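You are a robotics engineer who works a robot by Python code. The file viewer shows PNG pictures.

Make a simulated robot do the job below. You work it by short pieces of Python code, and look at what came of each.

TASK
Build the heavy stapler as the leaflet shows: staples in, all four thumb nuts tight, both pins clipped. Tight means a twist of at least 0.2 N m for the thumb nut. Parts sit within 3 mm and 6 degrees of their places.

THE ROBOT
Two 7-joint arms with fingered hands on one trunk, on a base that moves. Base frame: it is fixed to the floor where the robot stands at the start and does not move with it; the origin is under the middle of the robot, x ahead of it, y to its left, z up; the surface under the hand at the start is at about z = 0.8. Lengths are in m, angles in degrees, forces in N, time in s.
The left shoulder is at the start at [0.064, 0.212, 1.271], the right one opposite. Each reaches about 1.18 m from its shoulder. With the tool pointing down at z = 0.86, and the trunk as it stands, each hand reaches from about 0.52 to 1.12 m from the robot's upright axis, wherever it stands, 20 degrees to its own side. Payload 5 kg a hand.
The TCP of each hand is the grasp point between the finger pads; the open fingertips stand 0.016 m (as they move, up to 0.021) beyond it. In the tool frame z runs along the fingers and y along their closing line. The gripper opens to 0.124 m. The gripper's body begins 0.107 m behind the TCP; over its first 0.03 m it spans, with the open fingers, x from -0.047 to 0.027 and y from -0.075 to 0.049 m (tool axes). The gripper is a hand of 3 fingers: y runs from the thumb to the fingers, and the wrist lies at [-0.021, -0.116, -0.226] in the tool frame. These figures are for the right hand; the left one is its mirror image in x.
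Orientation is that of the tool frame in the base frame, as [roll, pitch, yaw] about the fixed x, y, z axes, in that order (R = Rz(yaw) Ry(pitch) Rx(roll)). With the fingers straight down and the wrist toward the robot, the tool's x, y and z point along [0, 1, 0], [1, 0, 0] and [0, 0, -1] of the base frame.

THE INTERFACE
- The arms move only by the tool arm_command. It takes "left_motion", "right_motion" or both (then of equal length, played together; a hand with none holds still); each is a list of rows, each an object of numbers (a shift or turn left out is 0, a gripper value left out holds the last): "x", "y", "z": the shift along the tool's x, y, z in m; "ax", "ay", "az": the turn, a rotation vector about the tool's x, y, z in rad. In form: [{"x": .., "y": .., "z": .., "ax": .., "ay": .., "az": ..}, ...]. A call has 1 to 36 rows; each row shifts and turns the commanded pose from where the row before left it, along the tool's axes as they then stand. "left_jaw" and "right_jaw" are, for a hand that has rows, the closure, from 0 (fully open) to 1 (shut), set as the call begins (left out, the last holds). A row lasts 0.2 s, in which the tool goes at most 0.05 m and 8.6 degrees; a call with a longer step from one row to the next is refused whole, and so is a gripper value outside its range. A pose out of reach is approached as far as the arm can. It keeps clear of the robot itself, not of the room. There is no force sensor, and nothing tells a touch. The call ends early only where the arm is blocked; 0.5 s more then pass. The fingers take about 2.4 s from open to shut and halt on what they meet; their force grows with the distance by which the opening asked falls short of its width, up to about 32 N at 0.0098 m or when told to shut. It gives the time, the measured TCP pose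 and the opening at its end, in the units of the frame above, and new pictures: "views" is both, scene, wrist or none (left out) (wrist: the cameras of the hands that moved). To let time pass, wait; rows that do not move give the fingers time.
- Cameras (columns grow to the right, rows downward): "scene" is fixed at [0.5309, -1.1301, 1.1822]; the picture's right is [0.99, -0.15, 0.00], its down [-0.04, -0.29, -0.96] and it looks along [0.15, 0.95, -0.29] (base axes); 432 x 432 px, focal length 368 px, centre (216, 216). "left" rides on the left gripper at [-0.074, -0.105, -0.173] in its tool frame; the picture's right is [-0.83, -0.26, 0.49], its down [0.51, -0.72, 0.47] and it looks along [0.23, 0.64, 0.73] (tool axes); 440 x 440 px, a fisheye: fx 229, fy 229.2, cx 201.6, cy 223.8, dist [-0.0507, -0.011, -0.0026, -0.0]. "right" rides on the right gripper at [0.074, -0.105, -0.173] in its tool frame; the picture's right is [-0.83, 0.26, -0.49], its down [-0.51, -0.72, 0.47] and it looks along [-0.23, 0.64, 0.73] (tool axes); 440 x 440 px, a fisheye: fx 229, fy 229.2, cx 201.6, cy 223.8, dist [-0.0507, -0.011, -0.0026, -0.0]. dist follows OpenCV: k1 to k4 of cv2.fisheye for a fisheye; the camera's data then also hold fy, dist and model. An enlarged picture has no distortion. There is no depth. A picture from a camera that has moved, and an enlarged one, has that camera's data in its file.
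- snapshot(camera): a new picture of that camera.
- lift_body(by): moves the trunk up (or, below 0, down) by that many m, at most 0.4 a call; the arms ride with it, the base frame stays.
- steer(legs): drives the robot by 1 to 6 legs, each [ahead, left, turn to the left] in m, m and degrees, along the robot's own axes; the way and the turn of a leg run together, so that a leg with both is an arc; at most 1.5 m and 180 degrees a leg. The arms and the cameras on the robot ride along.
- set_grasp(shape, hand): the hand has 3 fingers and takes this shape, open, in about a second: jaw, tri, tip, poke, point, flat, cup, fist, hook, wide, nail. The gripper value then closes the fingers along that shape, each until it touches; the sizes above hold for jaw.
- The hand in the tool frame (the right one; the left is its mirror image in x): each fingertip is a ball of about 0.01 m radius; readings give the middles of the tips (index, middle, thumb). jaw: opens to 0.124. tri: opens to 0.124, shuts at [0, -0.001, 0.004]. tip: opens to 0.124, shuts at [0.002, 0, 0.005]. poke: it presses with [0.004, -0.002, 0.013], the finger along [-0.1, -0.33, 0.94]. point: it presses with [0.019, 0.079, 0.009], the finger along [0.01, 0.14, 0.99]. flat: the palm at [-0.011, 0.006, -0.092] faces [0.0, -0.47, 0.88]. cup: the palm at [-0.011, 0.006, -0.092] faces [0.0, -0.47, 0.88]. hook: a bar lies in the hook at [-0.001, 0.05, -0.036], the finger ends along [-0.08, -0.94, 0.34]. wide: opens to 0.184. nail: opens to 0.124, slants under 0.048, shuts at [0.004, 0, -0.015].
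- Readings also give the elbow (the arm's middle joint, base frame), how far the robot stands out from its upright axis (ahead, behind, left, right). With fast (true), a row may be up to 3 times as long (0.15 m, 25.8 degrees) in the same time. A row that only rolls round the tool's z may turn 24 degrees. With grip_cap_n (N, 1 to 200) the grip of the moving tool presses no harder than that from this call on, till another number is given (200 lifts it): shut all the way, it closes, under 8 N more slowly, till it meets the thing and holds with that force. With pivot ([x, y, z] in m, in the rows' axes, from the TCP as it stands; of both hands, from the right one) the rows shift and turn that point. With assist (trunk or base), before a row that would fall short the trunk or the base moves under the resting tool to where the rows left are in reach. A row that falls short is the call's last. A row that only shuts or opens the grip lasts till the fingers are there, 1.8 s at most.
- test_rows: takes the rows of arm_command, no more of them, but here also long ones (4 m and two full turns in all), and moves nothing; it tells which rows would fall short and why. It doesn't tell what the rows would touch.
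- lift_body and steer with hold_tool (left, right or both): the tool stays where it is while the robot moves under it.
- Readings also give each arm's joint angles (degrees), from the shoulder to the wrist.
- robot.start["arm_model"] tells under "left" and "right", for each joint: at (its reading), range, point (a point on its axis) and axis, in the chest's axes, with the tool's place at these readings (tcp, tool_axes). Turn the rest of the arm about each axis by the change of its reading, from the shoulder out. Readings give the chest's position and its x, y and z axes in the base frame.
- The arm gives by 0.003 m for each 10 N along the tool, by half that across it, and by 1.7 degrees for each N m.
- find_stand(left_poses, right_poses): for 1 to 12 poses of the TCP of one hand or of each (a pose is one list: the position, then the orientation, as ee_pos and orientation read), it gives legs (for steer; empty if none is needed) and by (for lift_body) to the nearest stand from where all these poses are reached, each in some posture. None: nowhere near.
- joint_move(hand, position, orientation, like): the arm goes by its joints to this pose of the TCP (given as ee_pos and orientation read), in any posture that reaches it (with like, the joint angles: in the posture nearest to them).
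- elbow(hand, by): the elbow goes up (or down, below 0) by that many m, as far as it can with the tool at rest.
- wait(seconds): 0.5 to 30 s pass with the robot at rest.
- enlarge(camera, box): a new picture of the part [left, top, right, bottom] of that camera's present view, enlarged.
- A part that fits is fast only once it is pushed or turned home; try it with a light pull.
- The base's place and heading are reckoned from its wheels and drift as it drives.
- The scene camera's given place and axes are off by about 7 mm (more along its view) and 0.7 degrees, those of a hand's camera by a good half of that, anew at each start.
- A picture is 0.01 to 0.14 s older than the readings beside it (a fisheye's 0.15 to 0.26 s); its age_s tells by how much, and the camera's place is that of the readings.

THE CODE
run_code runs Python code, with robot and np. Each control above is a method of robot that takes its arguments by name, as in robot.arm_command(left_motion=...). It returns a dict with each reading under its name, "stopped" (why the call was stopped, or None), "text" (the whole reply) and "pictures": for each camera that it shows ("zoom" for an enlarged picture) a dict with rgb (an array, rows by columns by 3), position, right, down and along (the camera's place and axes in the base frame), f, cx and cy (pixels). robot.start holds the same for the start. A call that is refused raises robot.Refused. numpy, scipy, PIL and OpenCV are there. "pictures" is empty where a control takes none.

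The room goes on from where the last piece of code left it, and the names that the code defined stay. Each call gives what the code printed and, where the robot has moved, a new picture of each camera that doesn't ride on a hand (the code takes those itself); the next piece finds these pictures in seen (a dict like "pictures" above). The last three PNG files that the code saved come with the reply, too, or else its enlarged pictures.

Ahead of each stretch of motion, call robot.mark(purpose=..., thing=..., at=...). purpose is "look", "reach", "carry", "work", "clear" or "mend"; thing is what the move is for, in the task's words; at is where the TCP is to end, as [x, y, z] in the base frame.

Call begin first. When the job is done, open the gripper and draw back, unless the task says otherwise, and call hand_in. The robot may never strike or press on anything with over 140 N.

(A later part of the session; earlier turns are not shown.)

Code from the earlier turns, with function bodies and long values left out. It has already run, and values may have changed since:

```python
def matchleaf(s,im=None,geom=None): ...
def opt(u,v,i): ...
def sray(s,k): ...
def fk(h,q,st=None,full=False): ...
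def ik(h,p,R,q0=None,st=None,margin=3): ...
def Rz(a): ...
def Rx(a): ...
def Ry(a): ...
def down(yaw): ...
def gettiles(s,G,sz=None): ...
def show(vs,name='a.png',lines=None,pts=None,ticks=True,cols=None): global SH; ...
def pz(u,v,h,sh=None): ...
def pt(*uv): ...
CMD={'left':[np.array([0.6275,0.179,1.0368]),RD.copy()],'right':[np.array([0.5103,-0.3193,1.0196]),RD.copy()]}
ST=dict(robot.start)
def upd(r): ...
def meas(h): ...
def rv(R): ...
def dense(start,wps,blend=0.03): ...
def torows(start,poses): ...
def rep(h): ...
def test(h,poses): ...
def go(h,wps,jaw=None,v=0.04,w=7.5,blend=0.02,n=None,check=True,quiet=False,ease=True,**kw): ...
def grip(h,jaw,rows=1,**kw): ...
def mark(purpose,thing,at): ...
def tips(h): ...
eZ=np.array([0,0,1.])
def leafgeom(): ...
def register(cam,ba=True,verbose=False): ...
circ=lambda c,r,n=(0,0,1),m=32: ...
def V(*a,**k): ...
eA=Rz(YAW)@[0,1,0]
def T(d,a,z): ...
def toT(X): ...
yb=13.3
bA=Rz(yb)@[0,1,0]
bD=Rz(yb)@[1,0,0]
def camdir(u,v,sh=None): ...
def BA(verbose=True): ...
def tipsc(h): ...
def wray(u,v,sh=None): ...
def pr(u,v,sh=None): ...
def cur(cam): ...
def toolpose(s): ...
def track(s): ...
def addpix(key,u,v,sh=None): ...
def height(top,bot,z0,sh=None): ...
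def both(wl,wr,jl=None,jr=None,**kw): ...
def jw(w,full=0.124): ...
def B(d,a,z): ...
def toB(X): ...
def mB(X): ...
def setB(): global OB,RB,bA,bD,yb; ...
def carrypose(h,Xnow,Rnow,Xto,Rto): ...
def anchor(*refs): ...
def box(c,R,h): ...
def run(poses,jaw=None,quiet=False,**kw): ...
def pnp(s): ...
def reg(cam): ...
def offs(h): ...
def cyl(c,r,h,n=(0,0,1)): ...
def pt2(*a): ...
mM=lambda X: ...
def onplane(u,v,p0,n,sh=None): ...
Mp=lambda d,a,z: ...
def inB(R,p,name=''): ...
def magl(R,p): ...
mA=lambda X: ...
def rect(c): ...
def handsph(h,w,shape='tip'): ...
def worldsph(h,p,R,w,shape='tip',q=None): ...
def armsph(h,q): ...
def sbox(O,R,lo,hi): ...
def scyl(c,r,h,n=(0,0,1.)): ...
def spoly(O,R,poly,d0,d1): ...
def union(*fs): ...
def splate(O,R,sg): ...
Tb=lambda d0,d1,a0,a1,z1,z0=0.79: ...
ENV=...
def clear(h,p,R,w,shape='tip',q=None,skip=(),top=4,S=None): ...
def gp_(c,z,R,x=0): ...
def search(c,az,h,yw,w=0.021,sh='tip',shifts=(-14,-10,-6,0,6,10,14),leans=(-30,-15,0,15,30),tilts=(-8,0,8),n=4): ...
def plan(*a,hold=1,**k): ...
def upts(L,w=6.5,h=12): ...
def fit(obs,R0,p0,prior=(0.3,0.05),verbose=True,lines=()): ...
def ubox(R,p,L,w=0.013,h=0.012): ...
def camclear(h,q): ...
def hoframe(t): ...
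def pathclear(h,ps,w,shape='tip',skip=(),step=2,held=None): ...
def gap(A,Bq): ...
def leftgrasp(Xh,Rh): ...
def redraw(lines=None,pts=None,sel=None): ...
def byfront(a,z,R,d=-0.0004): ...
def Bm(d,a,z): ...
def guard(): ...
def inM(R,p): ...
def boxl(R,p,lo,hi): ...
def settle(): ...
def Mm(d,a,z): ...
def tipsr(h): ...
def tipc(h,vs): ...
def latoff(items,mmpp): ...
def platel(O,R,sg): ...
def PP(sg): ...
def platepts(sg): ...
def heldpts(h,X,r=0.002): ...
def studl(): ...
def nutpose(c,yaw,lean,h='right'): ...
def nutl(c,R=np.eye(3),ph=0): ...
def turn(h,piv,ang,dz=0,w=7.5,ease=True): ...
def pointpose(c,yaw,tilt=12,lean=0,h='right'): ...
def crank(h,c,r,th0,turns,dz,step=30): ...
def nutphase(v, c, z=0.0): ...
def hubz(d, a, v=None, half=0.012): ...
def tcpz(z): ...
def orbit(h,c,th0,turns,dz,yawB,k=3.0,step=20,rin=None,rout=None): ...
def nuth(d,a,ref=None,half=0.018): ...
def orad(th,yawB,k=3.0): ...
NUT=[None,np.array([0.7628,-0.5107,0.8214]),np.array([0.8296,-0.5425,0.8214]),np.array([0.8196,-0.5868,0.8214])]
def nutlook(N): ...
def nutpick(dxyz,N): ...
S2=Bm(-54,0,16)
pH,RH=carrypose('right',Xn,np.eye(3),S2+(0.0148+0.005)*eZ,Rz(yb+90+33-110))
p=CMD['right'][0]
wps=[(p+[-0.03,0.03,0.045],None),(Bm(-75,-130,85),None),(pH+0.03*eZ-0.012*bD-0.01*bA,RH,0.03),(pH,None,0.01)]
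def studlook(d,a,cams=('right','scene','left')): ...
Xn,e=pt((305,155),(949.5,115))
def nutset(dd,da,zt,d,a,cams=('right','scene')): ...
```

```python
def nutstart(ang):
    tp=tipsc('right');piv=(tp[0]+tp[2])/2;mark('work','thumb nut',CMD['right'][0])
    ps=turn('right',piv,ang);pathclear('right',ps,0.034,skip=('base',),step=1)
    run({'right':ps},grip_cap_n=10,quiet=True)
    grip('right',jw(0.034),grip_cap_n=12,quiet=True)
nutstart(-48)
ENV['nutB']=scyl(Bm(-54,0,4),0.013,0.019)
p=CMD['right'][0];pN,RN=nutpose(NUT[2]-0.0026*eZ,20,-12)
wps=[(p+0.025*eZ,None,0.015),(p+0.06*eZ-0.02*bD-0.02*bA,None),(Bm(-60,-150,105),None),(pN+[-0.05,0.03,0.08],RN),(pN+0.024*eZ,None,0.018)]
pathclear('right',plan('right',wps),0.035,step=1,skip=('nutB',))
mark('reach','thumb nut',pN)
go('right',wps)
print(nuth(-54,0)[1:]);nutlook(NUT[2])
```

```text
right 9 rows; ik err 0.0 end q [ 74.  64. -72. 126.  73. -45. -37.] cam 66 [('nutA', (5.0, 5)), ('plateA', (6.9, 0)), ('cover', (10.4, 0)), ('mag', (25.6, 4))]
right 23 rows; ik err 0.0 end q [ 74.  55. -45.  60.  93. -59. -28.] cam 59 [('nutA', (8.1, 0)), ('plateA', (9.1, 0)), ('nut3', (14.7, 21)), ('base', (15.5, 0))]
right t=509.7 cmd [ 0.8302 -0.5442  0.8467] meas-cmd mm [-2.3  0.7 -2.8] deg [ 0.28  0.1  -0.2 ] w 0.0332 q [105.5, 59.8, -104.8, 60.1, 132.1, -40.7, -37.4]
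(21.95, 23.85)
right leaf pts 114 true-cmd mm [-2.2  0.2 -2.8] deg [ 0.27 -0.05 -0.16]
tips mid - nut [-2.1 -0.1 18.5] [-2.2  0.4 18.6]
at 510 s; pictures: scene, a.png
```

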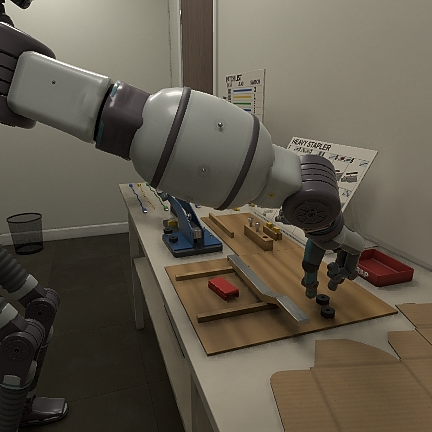

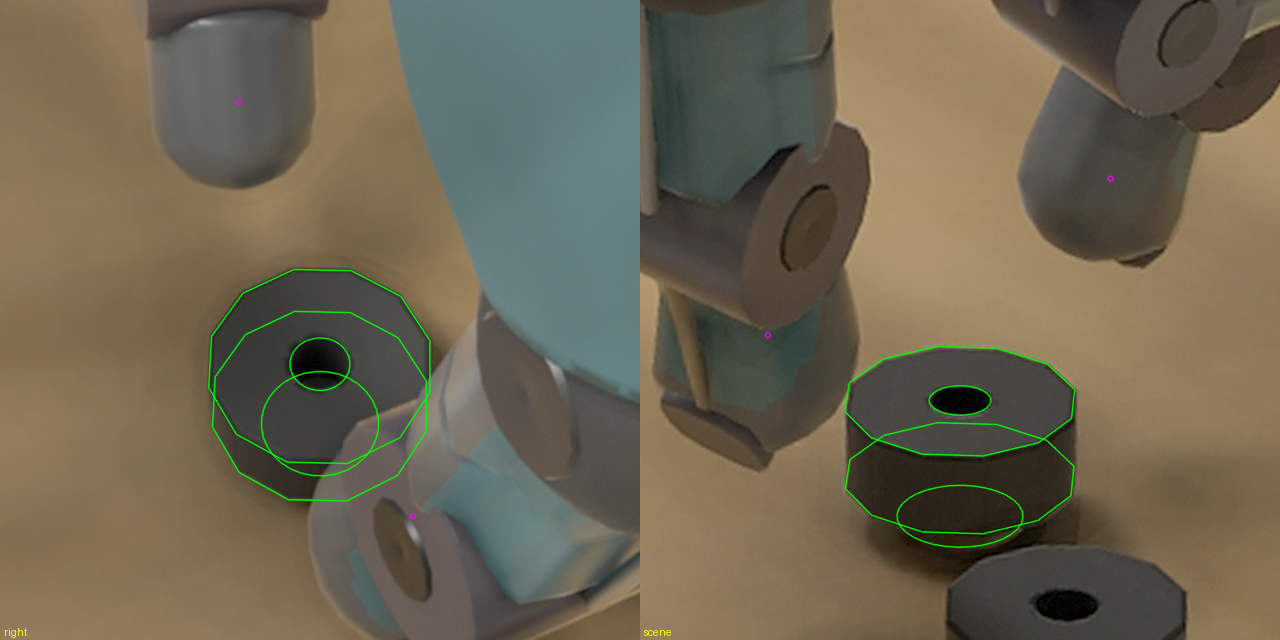

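```python
import inspect
print(ENV.keys())
N=NUT[2];reg('right');tr=tipsr('right');print('tips mid - nut',(((tr[0]+tr[2])/2-N)*1000).round(1))
vs=[V('right',N+0.01*eZ,0.035,640),V('scene',N+0.01*eZ,0.035,640)];show(vs,'a.png',pts=np.r_[tr[[0,2]]],lines=nutl(N))
```

```text
dict_keys(['table', 'boardL', 'boardR', 'leaflet', 'pinholder', 'pin1', 'pin2', 'clipholder', 'clip1', 'clip2', 'fence', 'nut3', 'base', 'mag', 'batten1', 'batten2', 'grip', 'lever', 'nut4', 'cover', 'spring2', 'driver', 'plateB', 'plateA', 'nutA', 'nutB'])
tips mid - nut [-2.1 -0.1 18.5]
at 510 s; pictures: a.png
```

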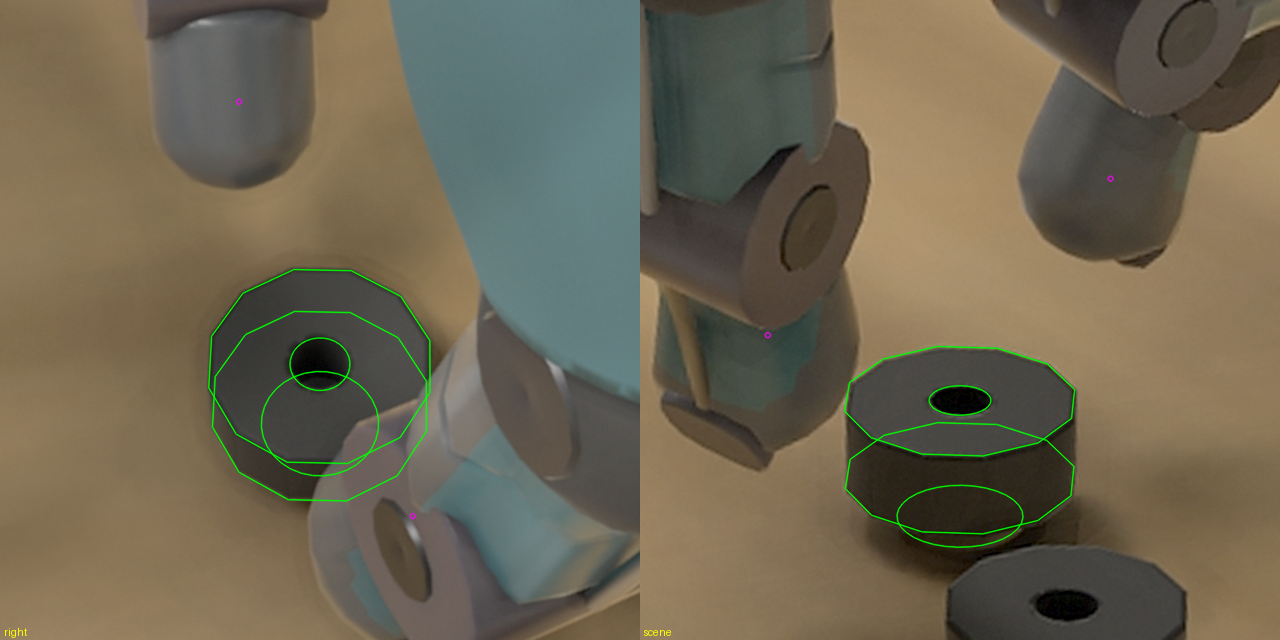

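```python
mark('reach','thumb nut',CMD['right'][0]+np.array([2.1,0,-21.1])/1000)
c3=nutpick((2.1,0,-21.1),NUT[2])
upd(robot.wait(seconds=1.0));print(ST['right_gripper_width'],ST['right_fingertips'])
mark('carry','thumb nut',Bm(54,0,40))
go('right',[(CMD['right'][0]+0.03*eZ,None,0.008)])
settle();reg('right');print(ST['right_gripper_width'],ST['right_fingertips'])
N=NUT[2]+0.03*eZ
show([V('right',N,0.035,640),V('scene',N,0.035,640)],'a.png',lines=nutl(N))
```

```text
right t=512.9 cmd [ 0.8323 -0.5442  0.8256] meas-cmd mm [-2.4  1.  -2.5] deg [ 0.25 -0.12 -0.24] w 0.0205 q [102.9, 58.5, -103.3, 58.0, 133.0, -40.2, -39.2]
[[0.0023, 0.0186, 0.0051], [-0.0123, -0.0037, -0.0628], [0.0005, -0.0223, 0.0029]]
0.0203 [[0.0023, 0.0186, 0.0051], [-0.0117, -0.0029, -0.0715], [0.0005, -0.0223, 0.0029]]
right t=515.8 cmd [ 0.8323 -0.5442  0.8556] meas-cmd mm [-0.4  0.  -2.6] deg [ 0.25 -0.12 -0.24] w 0.0203 q [106.2, 59.6, -104.9, 59.7, 131.9, -41.3, -37.0]
right leaf pts 114 true-cmd mm [-1.  -0.5 -2.7] deg [ 0.26 -0.04 -0.17]
0.0203 [[0.0023, 0.0186, 0.0051], [-0.0117, -0.0029, -0.0715], [0.0005, -0.0223, 0.0029]]
at 516 s; pictures: scene, a.png
```

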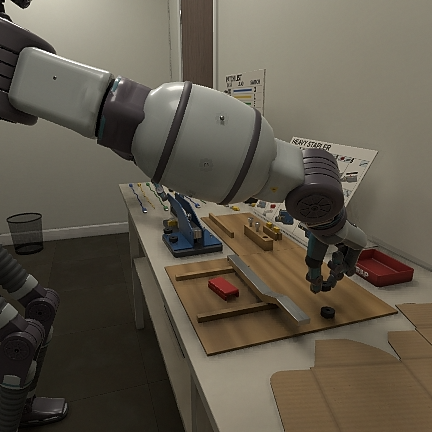

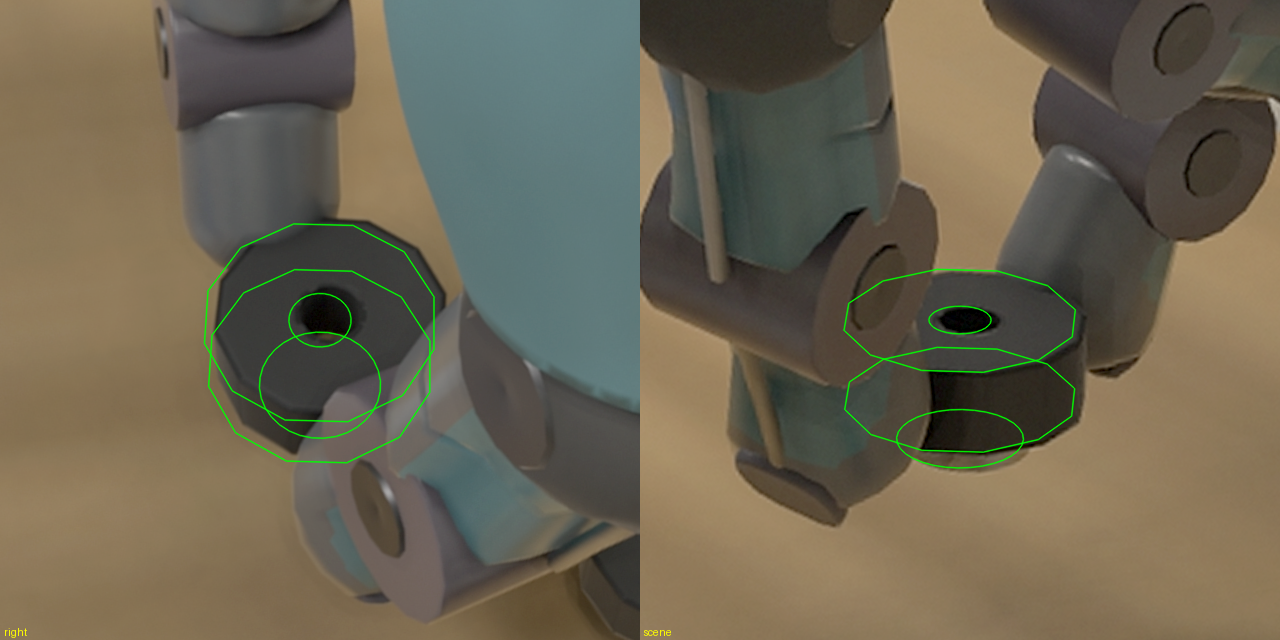

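```python
Nh=pt((328,316),(968,320));print(Nh-N, Nh-CMD['right'][0])
Nh=N+np.array([0.0008,-0.0005,0.0])
ENV.pop('nut3',None)
Rn=np.eye(3)
def nuttarget(d,a,zt,t,yaw0):
    return carrypose('right',Nh,np.eye(3),Bm(d,a,zt),Rz(yb+90+t-yaw0))
held=heldpts('right',np.vstack(nutl(Nh)),0.001)
for (d,a) in [(54,0),(54,-58)]:
  for t in (25,30):
    p,R=nuttarget(d,a,36,t,20)
    p0=CMD['right'][0]
    wps=[(p0+0.05*eZ+0.02*eA,None),(p+0.07*eZ-0.05*bA+0.01*bD,R),(p+0.025*eZ,R,0.02),(p,R,0.008)]
    ps=plan('right',wps,0.04,7.5,0.02,None)
    print(d,a,t,test('right',ps));pathclear('right',ps,0.021,held=held,step=1)
```

```text
Traceback (most recent call last):
  File "code229", line 1, in <module>
    Nh=pt((328,316),(968,320));print(Nh-N, Nh-CMD['right'][0])
                                     ~~^~
ValueError: setting an array element with a sequence. The requested array has an inhomogeneous shape after 1 dimensions. The detected shape was (2,) + inhomogeneous part.
at 516 s; pictures: none, as the robot has not moved
```

```python
r_=pt((328,316),(968,320));print(r_, r_[0]-N)
Nh=N+np.array([0.0008,-0.0005,0.0])
ENV.pop('nut3',None)
def nuttarget(d,a,zt,t,yaw0):
    return carrypose('right',Nh,np.eye(3),Bm(d,a,zt),Rz(yb+90+t-yaw0))
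held=heldpts('right',np.vstack(nutl(Nh)),0.001)
for (d,a) in [(54,0),(54,-58)]:
  for t in (25,30):
    p,R=nuttarget(d,a,36,t,20)
    p0=CMD['right'][0]
    wps=[(p0+0.05*eZ+0.02*eA,None),(p+0.07*eZ-0.05*bA+0.01*bD,R),(p+0.025*eZ,R,0.02),(p,R,0.008)]
    ps=plan('right',wps,0.04,7.5,0.02,None)
    print(d,a,t,test('right',ps));pathclear('right',ps,0.021,held=held,step=1)
```

```text
(array([ 0.8301, -0.5434,  0.8516]), [0.0001, 0.0001]) [ 0.0005 -0.0009  0.0002]
54 0 25 True
right 25 rows; ik err 0.0 end q [100.  37. -91.  84. 118. -85. -82.] cam 1 [('base', (5.7, 23)), ('plateB', (12.1, 22)), ('cover', (21.3, 23)), ('spring2', (37.1, 18))]
54 0 30 True
right 26 rows; ik err 0.0 end q [102.  36. -94.  83. 119. -86. -86.] cam 1 [('base', (5.7, 24)), ('plateB', (8.4, 23)), ('cover', (18.6, 24)), ('spring2', (37.3, 19))]
54 -58 25 True
right 25 rows; ik err 0.0 end q [101.  40. -93.  81. 120. -86. -87.] cam 1 [('base', (5.7, 23)), ('plateB', (12.2, 23)), ('cover', (20.9, 23)), ('spring2', (22.9, 21))]
54 -58 30 True
right 26 rows; ik err 0.0 end q [103.  39. -96.  80. 120. -88. -91.] cam 3 [('base', (5.7, 24)), ('plateB', (8.6, 24)), ('cover', (18.2, 24)), ('spring2', (19.7, 22))]
at 516 s; pictures: scene
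```

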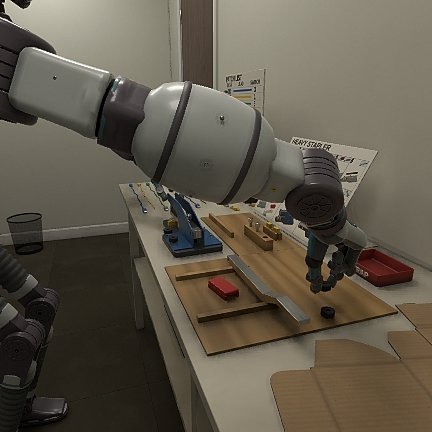

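```python
p,R=nuttarget(54,0,36,25,20);p0=CMD['right'][0]
mark('carry','thumb nut',p-0.013*eZ)
go('right',[(p0+0.05*eZ+0.02*eA,None),(p+0.07*eZ-0.05*bA+0.01*bD,R),(p+0.025*eZ,R,0.02),(p,R,0.008)])
studlook(54,0)
```

```text
right t=521.5 cmd [ 0.6449 -0.1253  0.8585] meas-cmd mm [ 0.4  1.1 -2. ] deg [ 0.09  0.2  -0.21] w 0.0189 q [107.5, 36.2, -103.2, 83.7, 125.6, -78.8, -85.1]
right leaf pts 7 true-cmd mm [ 0.1  2.7 -1.9] deg [ 0.06  0.23 -0.23]
0.0189 [[0.0023, 0.0186, 0.0051], [-0.0117, -0.0029, -0.0715], [-0.0007, -0.0222, 0.0034]]
at 522 s; pictures: scene, a.png
```

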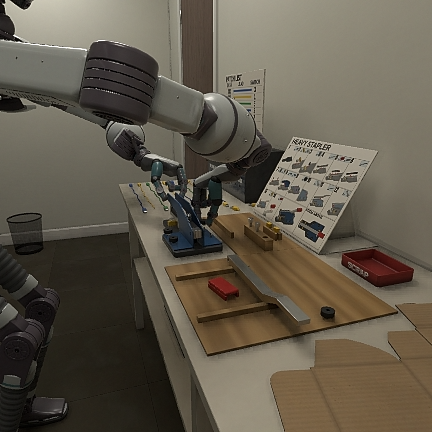

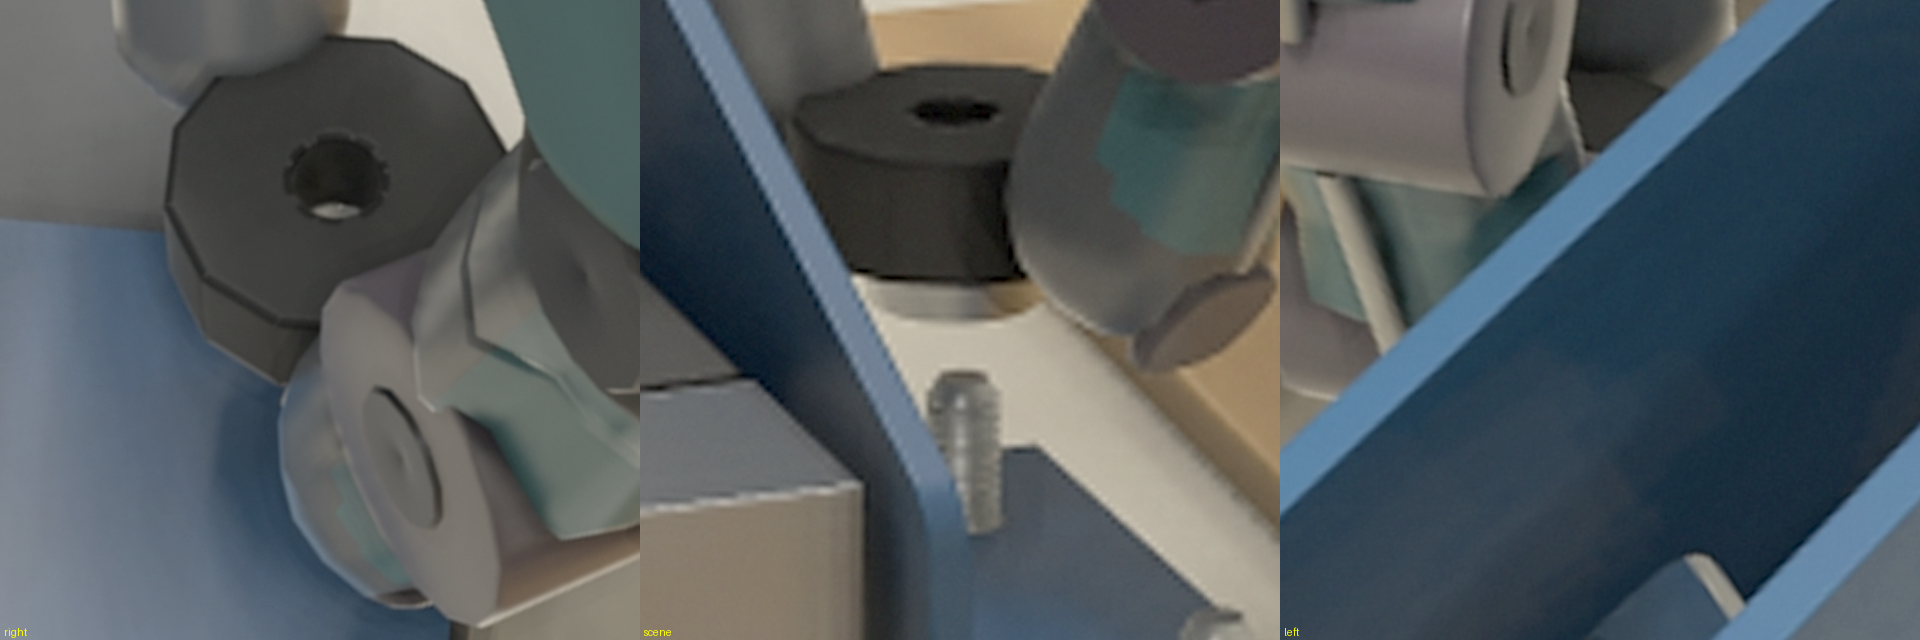

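```python
X=Bm(54,-15,12)
vs=[V('right',X,0.07,900),V('scene',Bm(54,0,21),0.025,900)]
Nc=Bm(54,0,36)
show(vs,'a.png',lines=studl()+nutl(Nc))
```

```text
at 522 s; pictures: a.png
```

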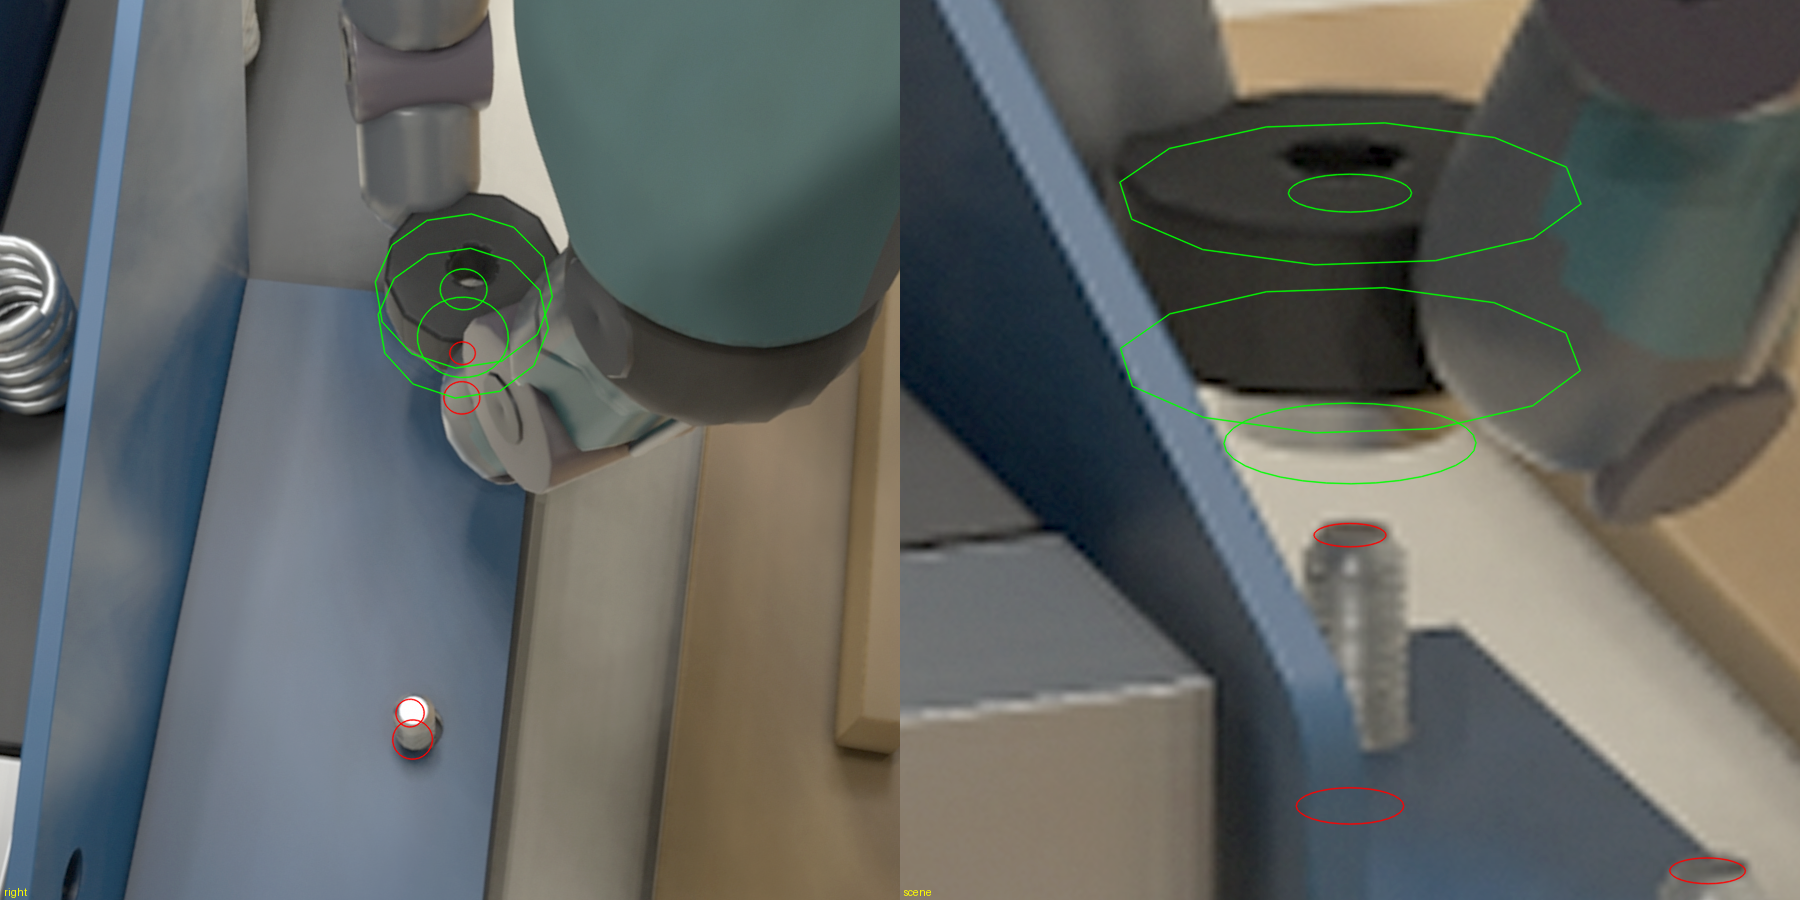

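```python
anchor((Bm(54,-58,16),(412,712)))
r_=pt((472,263),(1343,157));print(mB(r_[0]),r_[1])
print('stud top in scene',mB(pz(1353,533,Bm(54,0,16)[2])),mB(onplane(1353,533,Bm(54,0,16),bA)))
print('hub',mB(onplane(1345,425,Bm(54,3,16),bA)))
Nc=r_[0]
vs=[V('right',Bm(54,0,30),0.025,900),V('scene',Bm(54,0,24),0.025,900)]
show(vs,'a.png',lines=studl()+nutl(Nc))
```

```text
right shift [-0.2 -0.2 -0. ]
[54.6  3.6 37. ] [0.0002, 0.0002]
stud top in scene [54.3  0.3 16. ] [54.2 -0.  16.1]
hub [54.7  3.  21.4]
at 522 s; pictures: a.png
```

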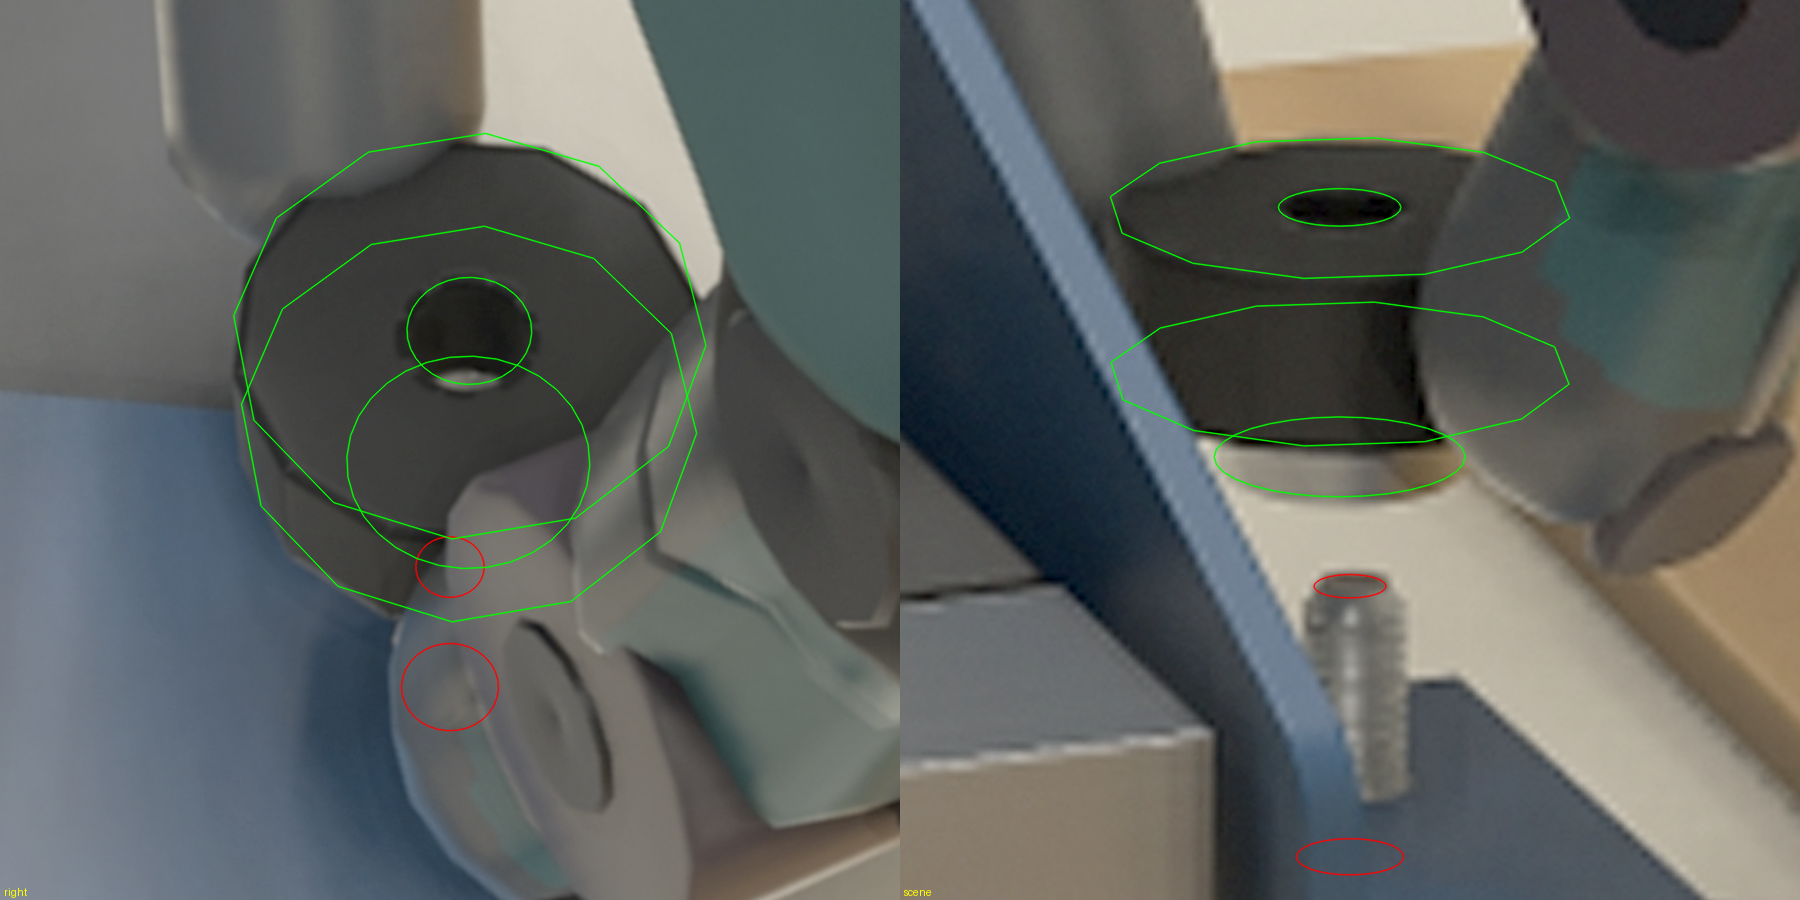

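```python
nutset(-0.4,-3.4,37.0,54,0)
```

```text
right t=524.1 cmd [ 0.6453 -0.1287  0.8436] meas-cmd mm [ 0.4  1.5 -2. ] deg [ 0.09  0.2  -0.21] w 0.0189 q [106.2, 36.2, -103.1, 82.9, 124.9, -78.5, -85.9]
[[0.0023, 0.0186, 0.0051], [-0.0117, -0.0029, -0.0715], [0.0003, -0.0201, 0.0043]]
at 525 s; pictures: scene, a.png
```

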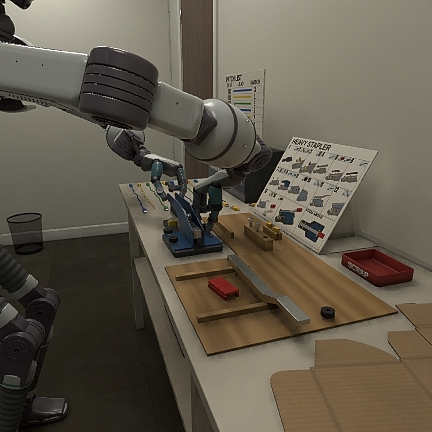

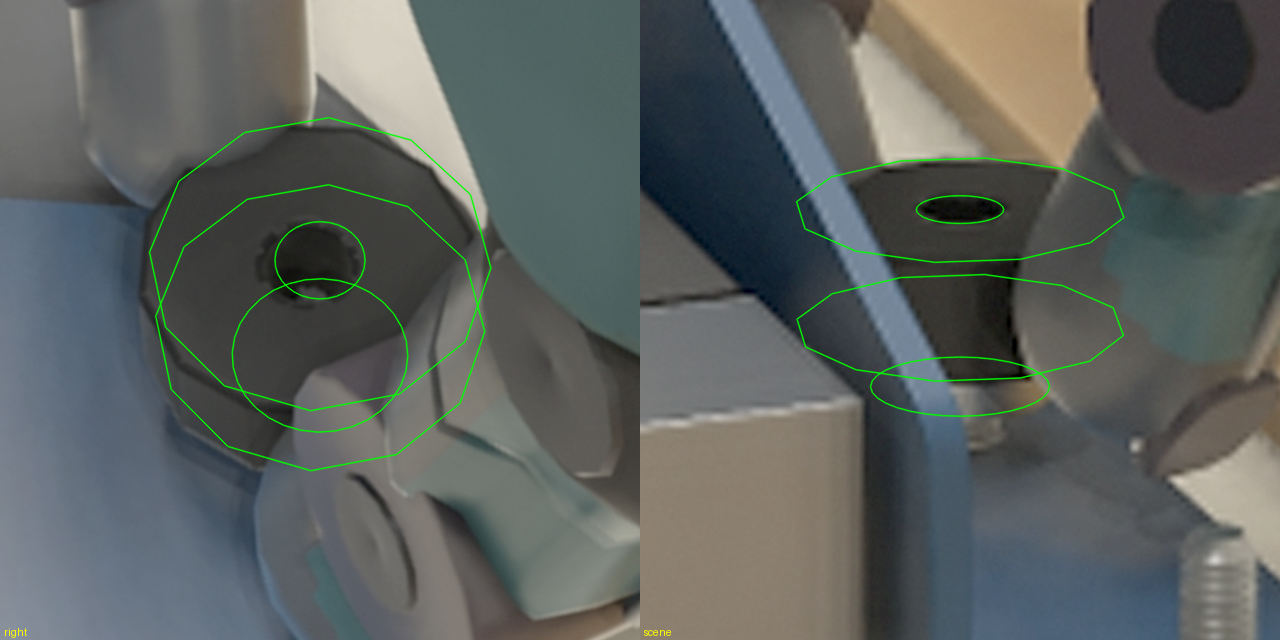

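```python
nutstart(-48)
print(ENV['nutB'])
print(nuth(54,0)[1:])
N=NUT[3];p,R=nutpose(N+0.021*eZ,20,-12);p0,R0=CMD['right']
wps=[(p0+0.03*eZ,None,0.015),(p0+0.09*eZ-0.05*bA+0.02*bD,None),(p+0.06*eZ+0.03*eA,R),(p+0.015*eZ,R,0.02),(p,R,0.01)]
ps=plan('right',wps,0.04,7.5,0.02,None);print(test('right',ps));_=pathclear('right',ps,0.034,step=1)
```

```text
right 9 rows; ik err 0.0 end q [ 82.  48. -70.  97. 101. -64. -38.] cam 50 [('plateB', (8.4, 0)), ('cover', (18.5, 0)), ('mag', (18.6, 0)), ('table', (27.6, 3))]
<function scyl.<locals>.f at 0x7fc14e8dab60>
(22.4, 25.55)
True
right 21 rows; ik err 0.0 end q [ 73.  55. -40.  55.  93. -62. -33.] cam 54 [('plateB', (13.2, 0)), ('nut4', (13.6, 19)), ('base', (13.7, 0)), ('cover', (19.5, 0))]
at 529 s; pictures: scene, 4785_zoom.png
```

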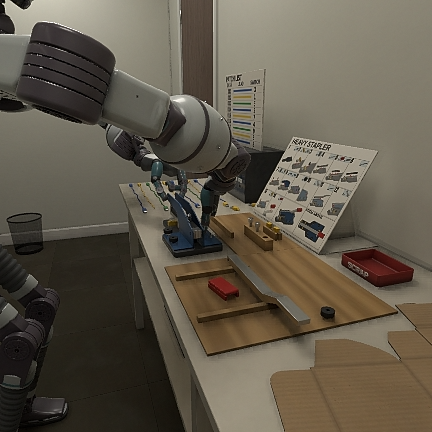

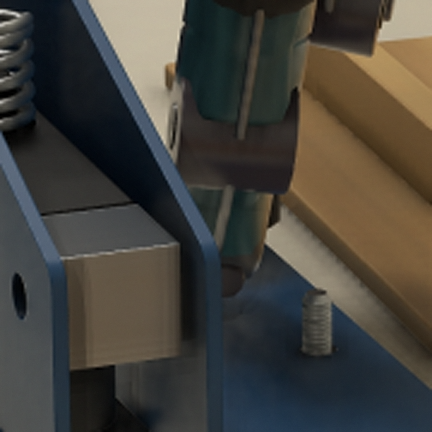

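```python
mark('reach','thumb nut',p-0.021*eZ)
run({'right':ps})
nutlook(N);print(nuth(54,0)[1:])
```

```text
right t=532.9 cmd [ 0.8205 -0.5888  0.8463] meas-cmd mm [-0.7  0.3 -4.2] deg [-0.09 -0.03 -0.  ] w 0.0316 q [103.4, 60.4, -101.8, 55.0, 134.3, -44.6, -43.0]
right leaf pts 112 true-cmd mm [-1.1  0.5 -2.7] deg [-0.07 -0.14  0.  ]
tips mid - nut [-1.4 -0.5 17.8] [-1.2 -0.6 16.3]
(22.1, 23.8)
at 533 s; pictures: scene, a.png
```

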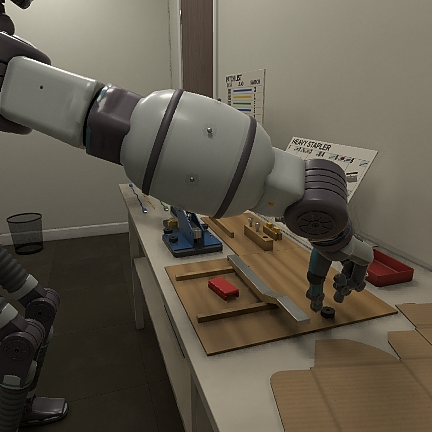

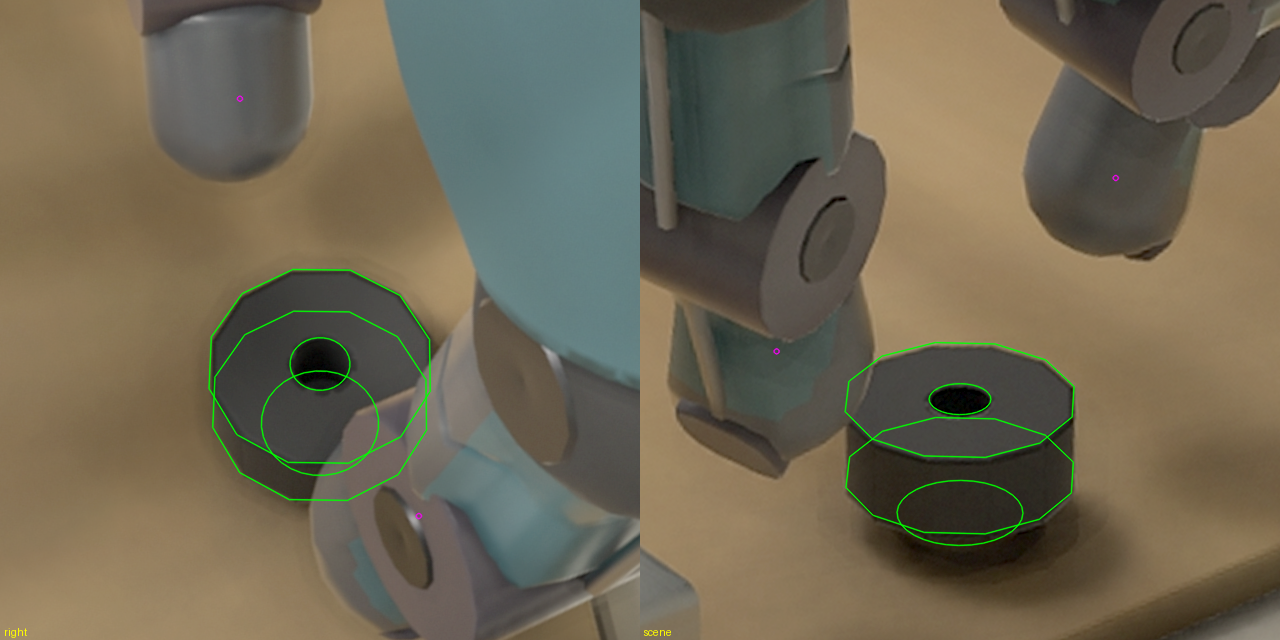

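```python
ENV['nutC']=scyl(Bm(54,0,4.2),0.0129,0.019)
c4=nutpick((1.4,-0.2,-20.4),NUT[3])
upd(robot.wait(seconds=0.5));print(ST['right_gripper_width'],ST['right_fingertips'])
mark('carry','thumb nut',Bm(54,-58,26))
go('right',[(CMD['right'][0]+0.03*eZ,None,0.008)])
settle();reg('right');print(ST['right_gripper_width'],ST['right_fingertips'])
N=NUT[3]+0.03*eZ
show([V('right',N,0.035,640),V('scene',N,0.035,640)],'a.png',lines=nutl(N))
```

```text
right t=536.1 cmd [ 0.8219 -0.589   0.8259] meas-cmd mm [-1.9 -0.1 -1.9] deg [-0.09 -0.03 -0.  ] w 0.0216 q [100.9, 59.3, -100.3, 53.0, 135.1, -44.2, -44.8]
[[0.0016, 0.0186, 0.0043], [-0.0131, -0.0055, -0.0631], [0.0004, -0.0215, 0.0027]]
0.0216 [[0.0016, 0.0186, 0.0043], [-0.0125, -0.0051, -0.0677], [0.0004, -0.0215, 0.0027]]
right t=538.3 cmd [ 0.8219 -0.589   0.8559] meas-cmd mm [-2.6  0.7 -4.2] deg [-0.09 -0.03 -0.  ] w 0.0216 q [104.1, 60.6, -102.1, 55.3, 133.9, -44.9, -42.5]
right leaf pts 114 true-cmd mm [-2.2 -0.3 -2.9] deg [-0.08 -0.12  0.  ]
0.0216 [[0.0016, 0.0186, 0.0043], [-0.0137, -0.0028, -0.0709], [0.0004, -0.0215, 0.0027]]
at 539 s; pictures: scene, a.png
```

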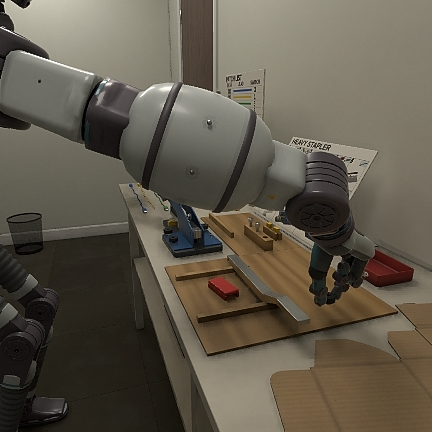

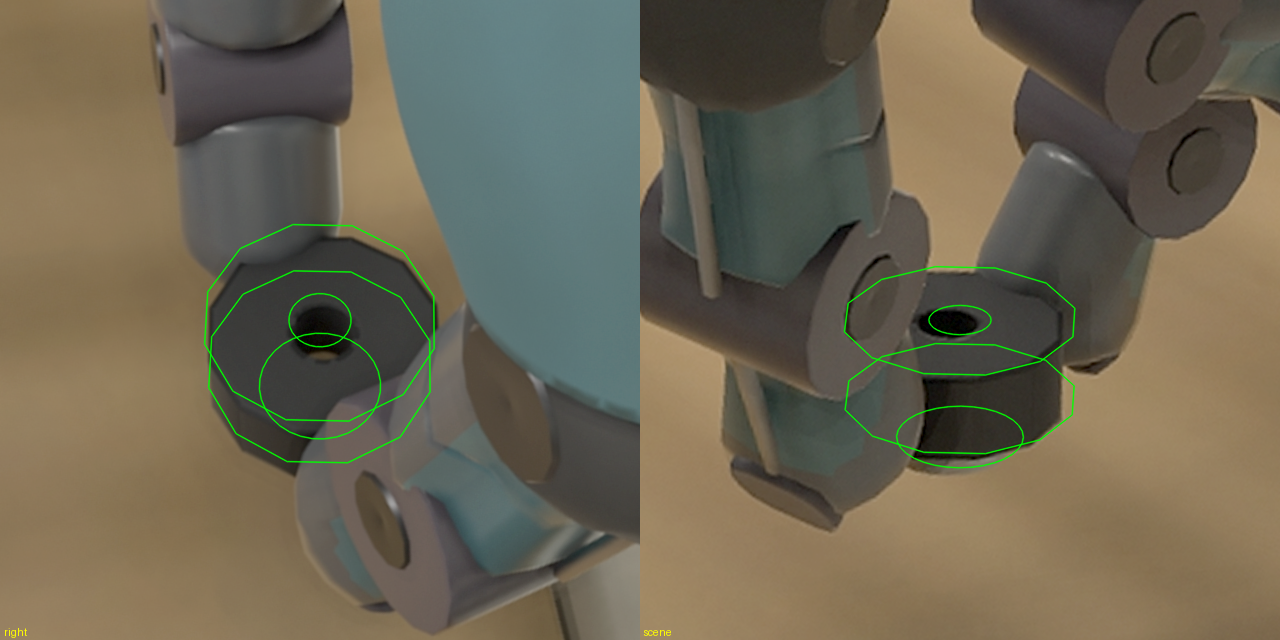

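```python
Nh=pt((322,333),(948,323))[0];print(Nh-N)
ENV.pop('nut4',None)
held=heldpts('right',np.vstack(nutl(Nh)),0.001)
p,R=nuttarget(53.6,-60,35,22,20);p0=CMD['right'][0]
ps=plan('right',[(p0+0.05*eZ+0.02*eA,None),(p+0.07*eZ-0.05*bA+0.01*bD,R),(p+0.025*eZ,R,0.02),(p,R,0.008)],0.04,7.5,0.02,None)
_=pathclear('right',ps,0.021,held=held,step=1);assert test('right',ps)
mark('carry','thumb nut',p-0.013*eZ)
run({'right':ps})
settle();reg('right');print(ST['right_fingertips'])
vs=[V('right',Bm(54,-40,12),0.06,900),V('scene',Bm(54,-58,21),0.025,900)]
show(vs,'a.png',lines=studl()+nutl(Bm(54,-58,36))+nutl(Bm(54,0,22.95)))
```

```text
[-0.0017 -0.0003  0.0001]
right 25 rows; ik err 0.0 end q [100.  41. -91.  82. 119. -85. -85.] cam 1 [('base', (3.8, 23)), ('plateB', (14.4, 23)), ('nutC', (18.2, 23)), ('cover', (24.5, 21))]
right t=544.1 cmd [ 0.6579 -0.1821  0.8576] meas-cmd mm [-0.4 -0.7 -2.4] deg [ 0.24  0.17 -0.23] w 0.0214 q [106.3, 40.5, -102.2, 81.6, 125.3, -80.7, -87.9]
right leaf pts 12 true-cmd mm [-0.1 -0.6 -2.5] deg [ 0.13  0.18 -0.14]
[[0.0016, 0.0186, 0.0043], [-0.0137, -0.0028, -0.0709], [0.0004, -0.0215, 0.0027]]
at 545 s; pictures: scene, a.png
```

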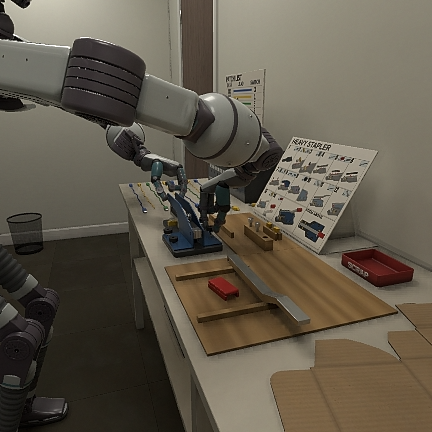

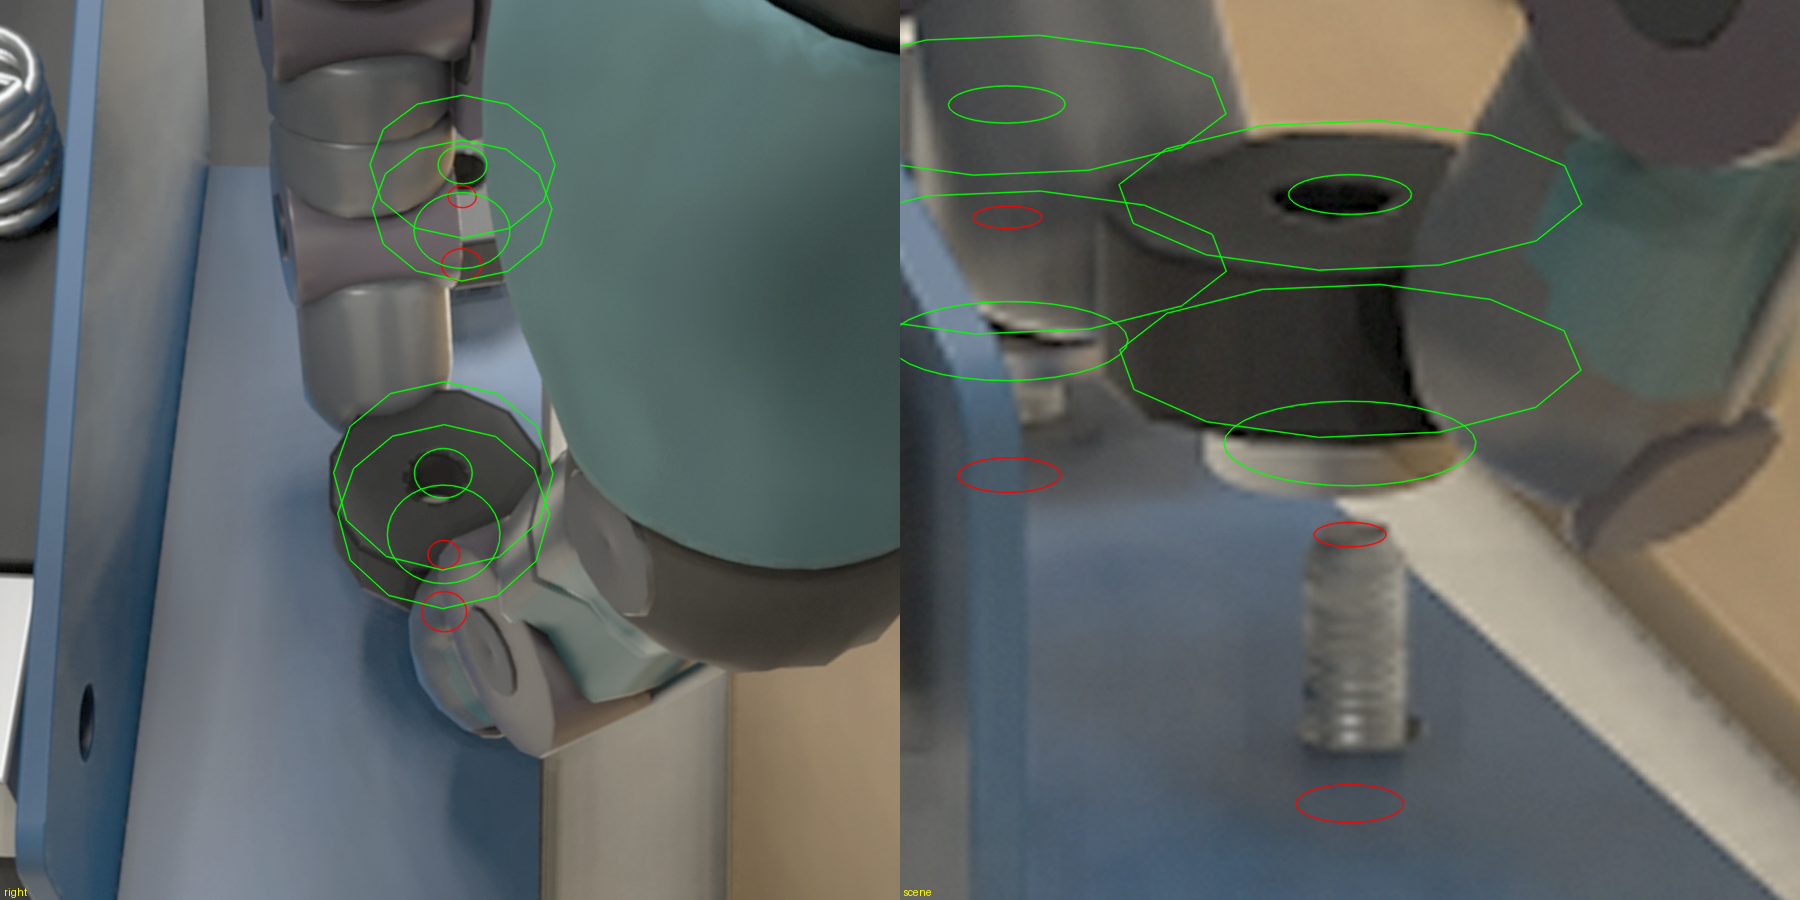

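```python
anchor((Bm(54.2,0,22.95),(464,170)))
r_=pt((437,477),(1333,199));c_=mB(r_[0]);print(c_,r_[1])
s_=mB(onplane(1355,533,Bm(54,-58,16),bA));print(s_)
dd,da=s_[0]-c_[0],-58-c_[1];print(dd,da)
assert abs(dd)<3 and abs(da)<3
nutset(dd,da,c_[2],54,-58)
```

```text
right shift [-0.1  0.5  0.4]
[ 53.2 -57.6  35.7] [0.0, 0.0]
[ 54.3 -58.   16.1]
1.0999999999999943 -0.3999999999999986
right t=546.6 cmd [ 0.659  -0.1823  0.844 ] meas-cmd mm [-0.6 -0.3 -1.6] deg [ 0.16  0.11 -0.21] w 0.0211 q [105.2, 40.0, -102.0, 80.6, 124.7, -80.3, -88.5]
[[0.0023, 0.0184, 0.0043], [-0.0137, -0.0028, -0.0709], [0.0002, -0.0217, 0.0031]]
at 547 s; pictures: scene, a.png
```

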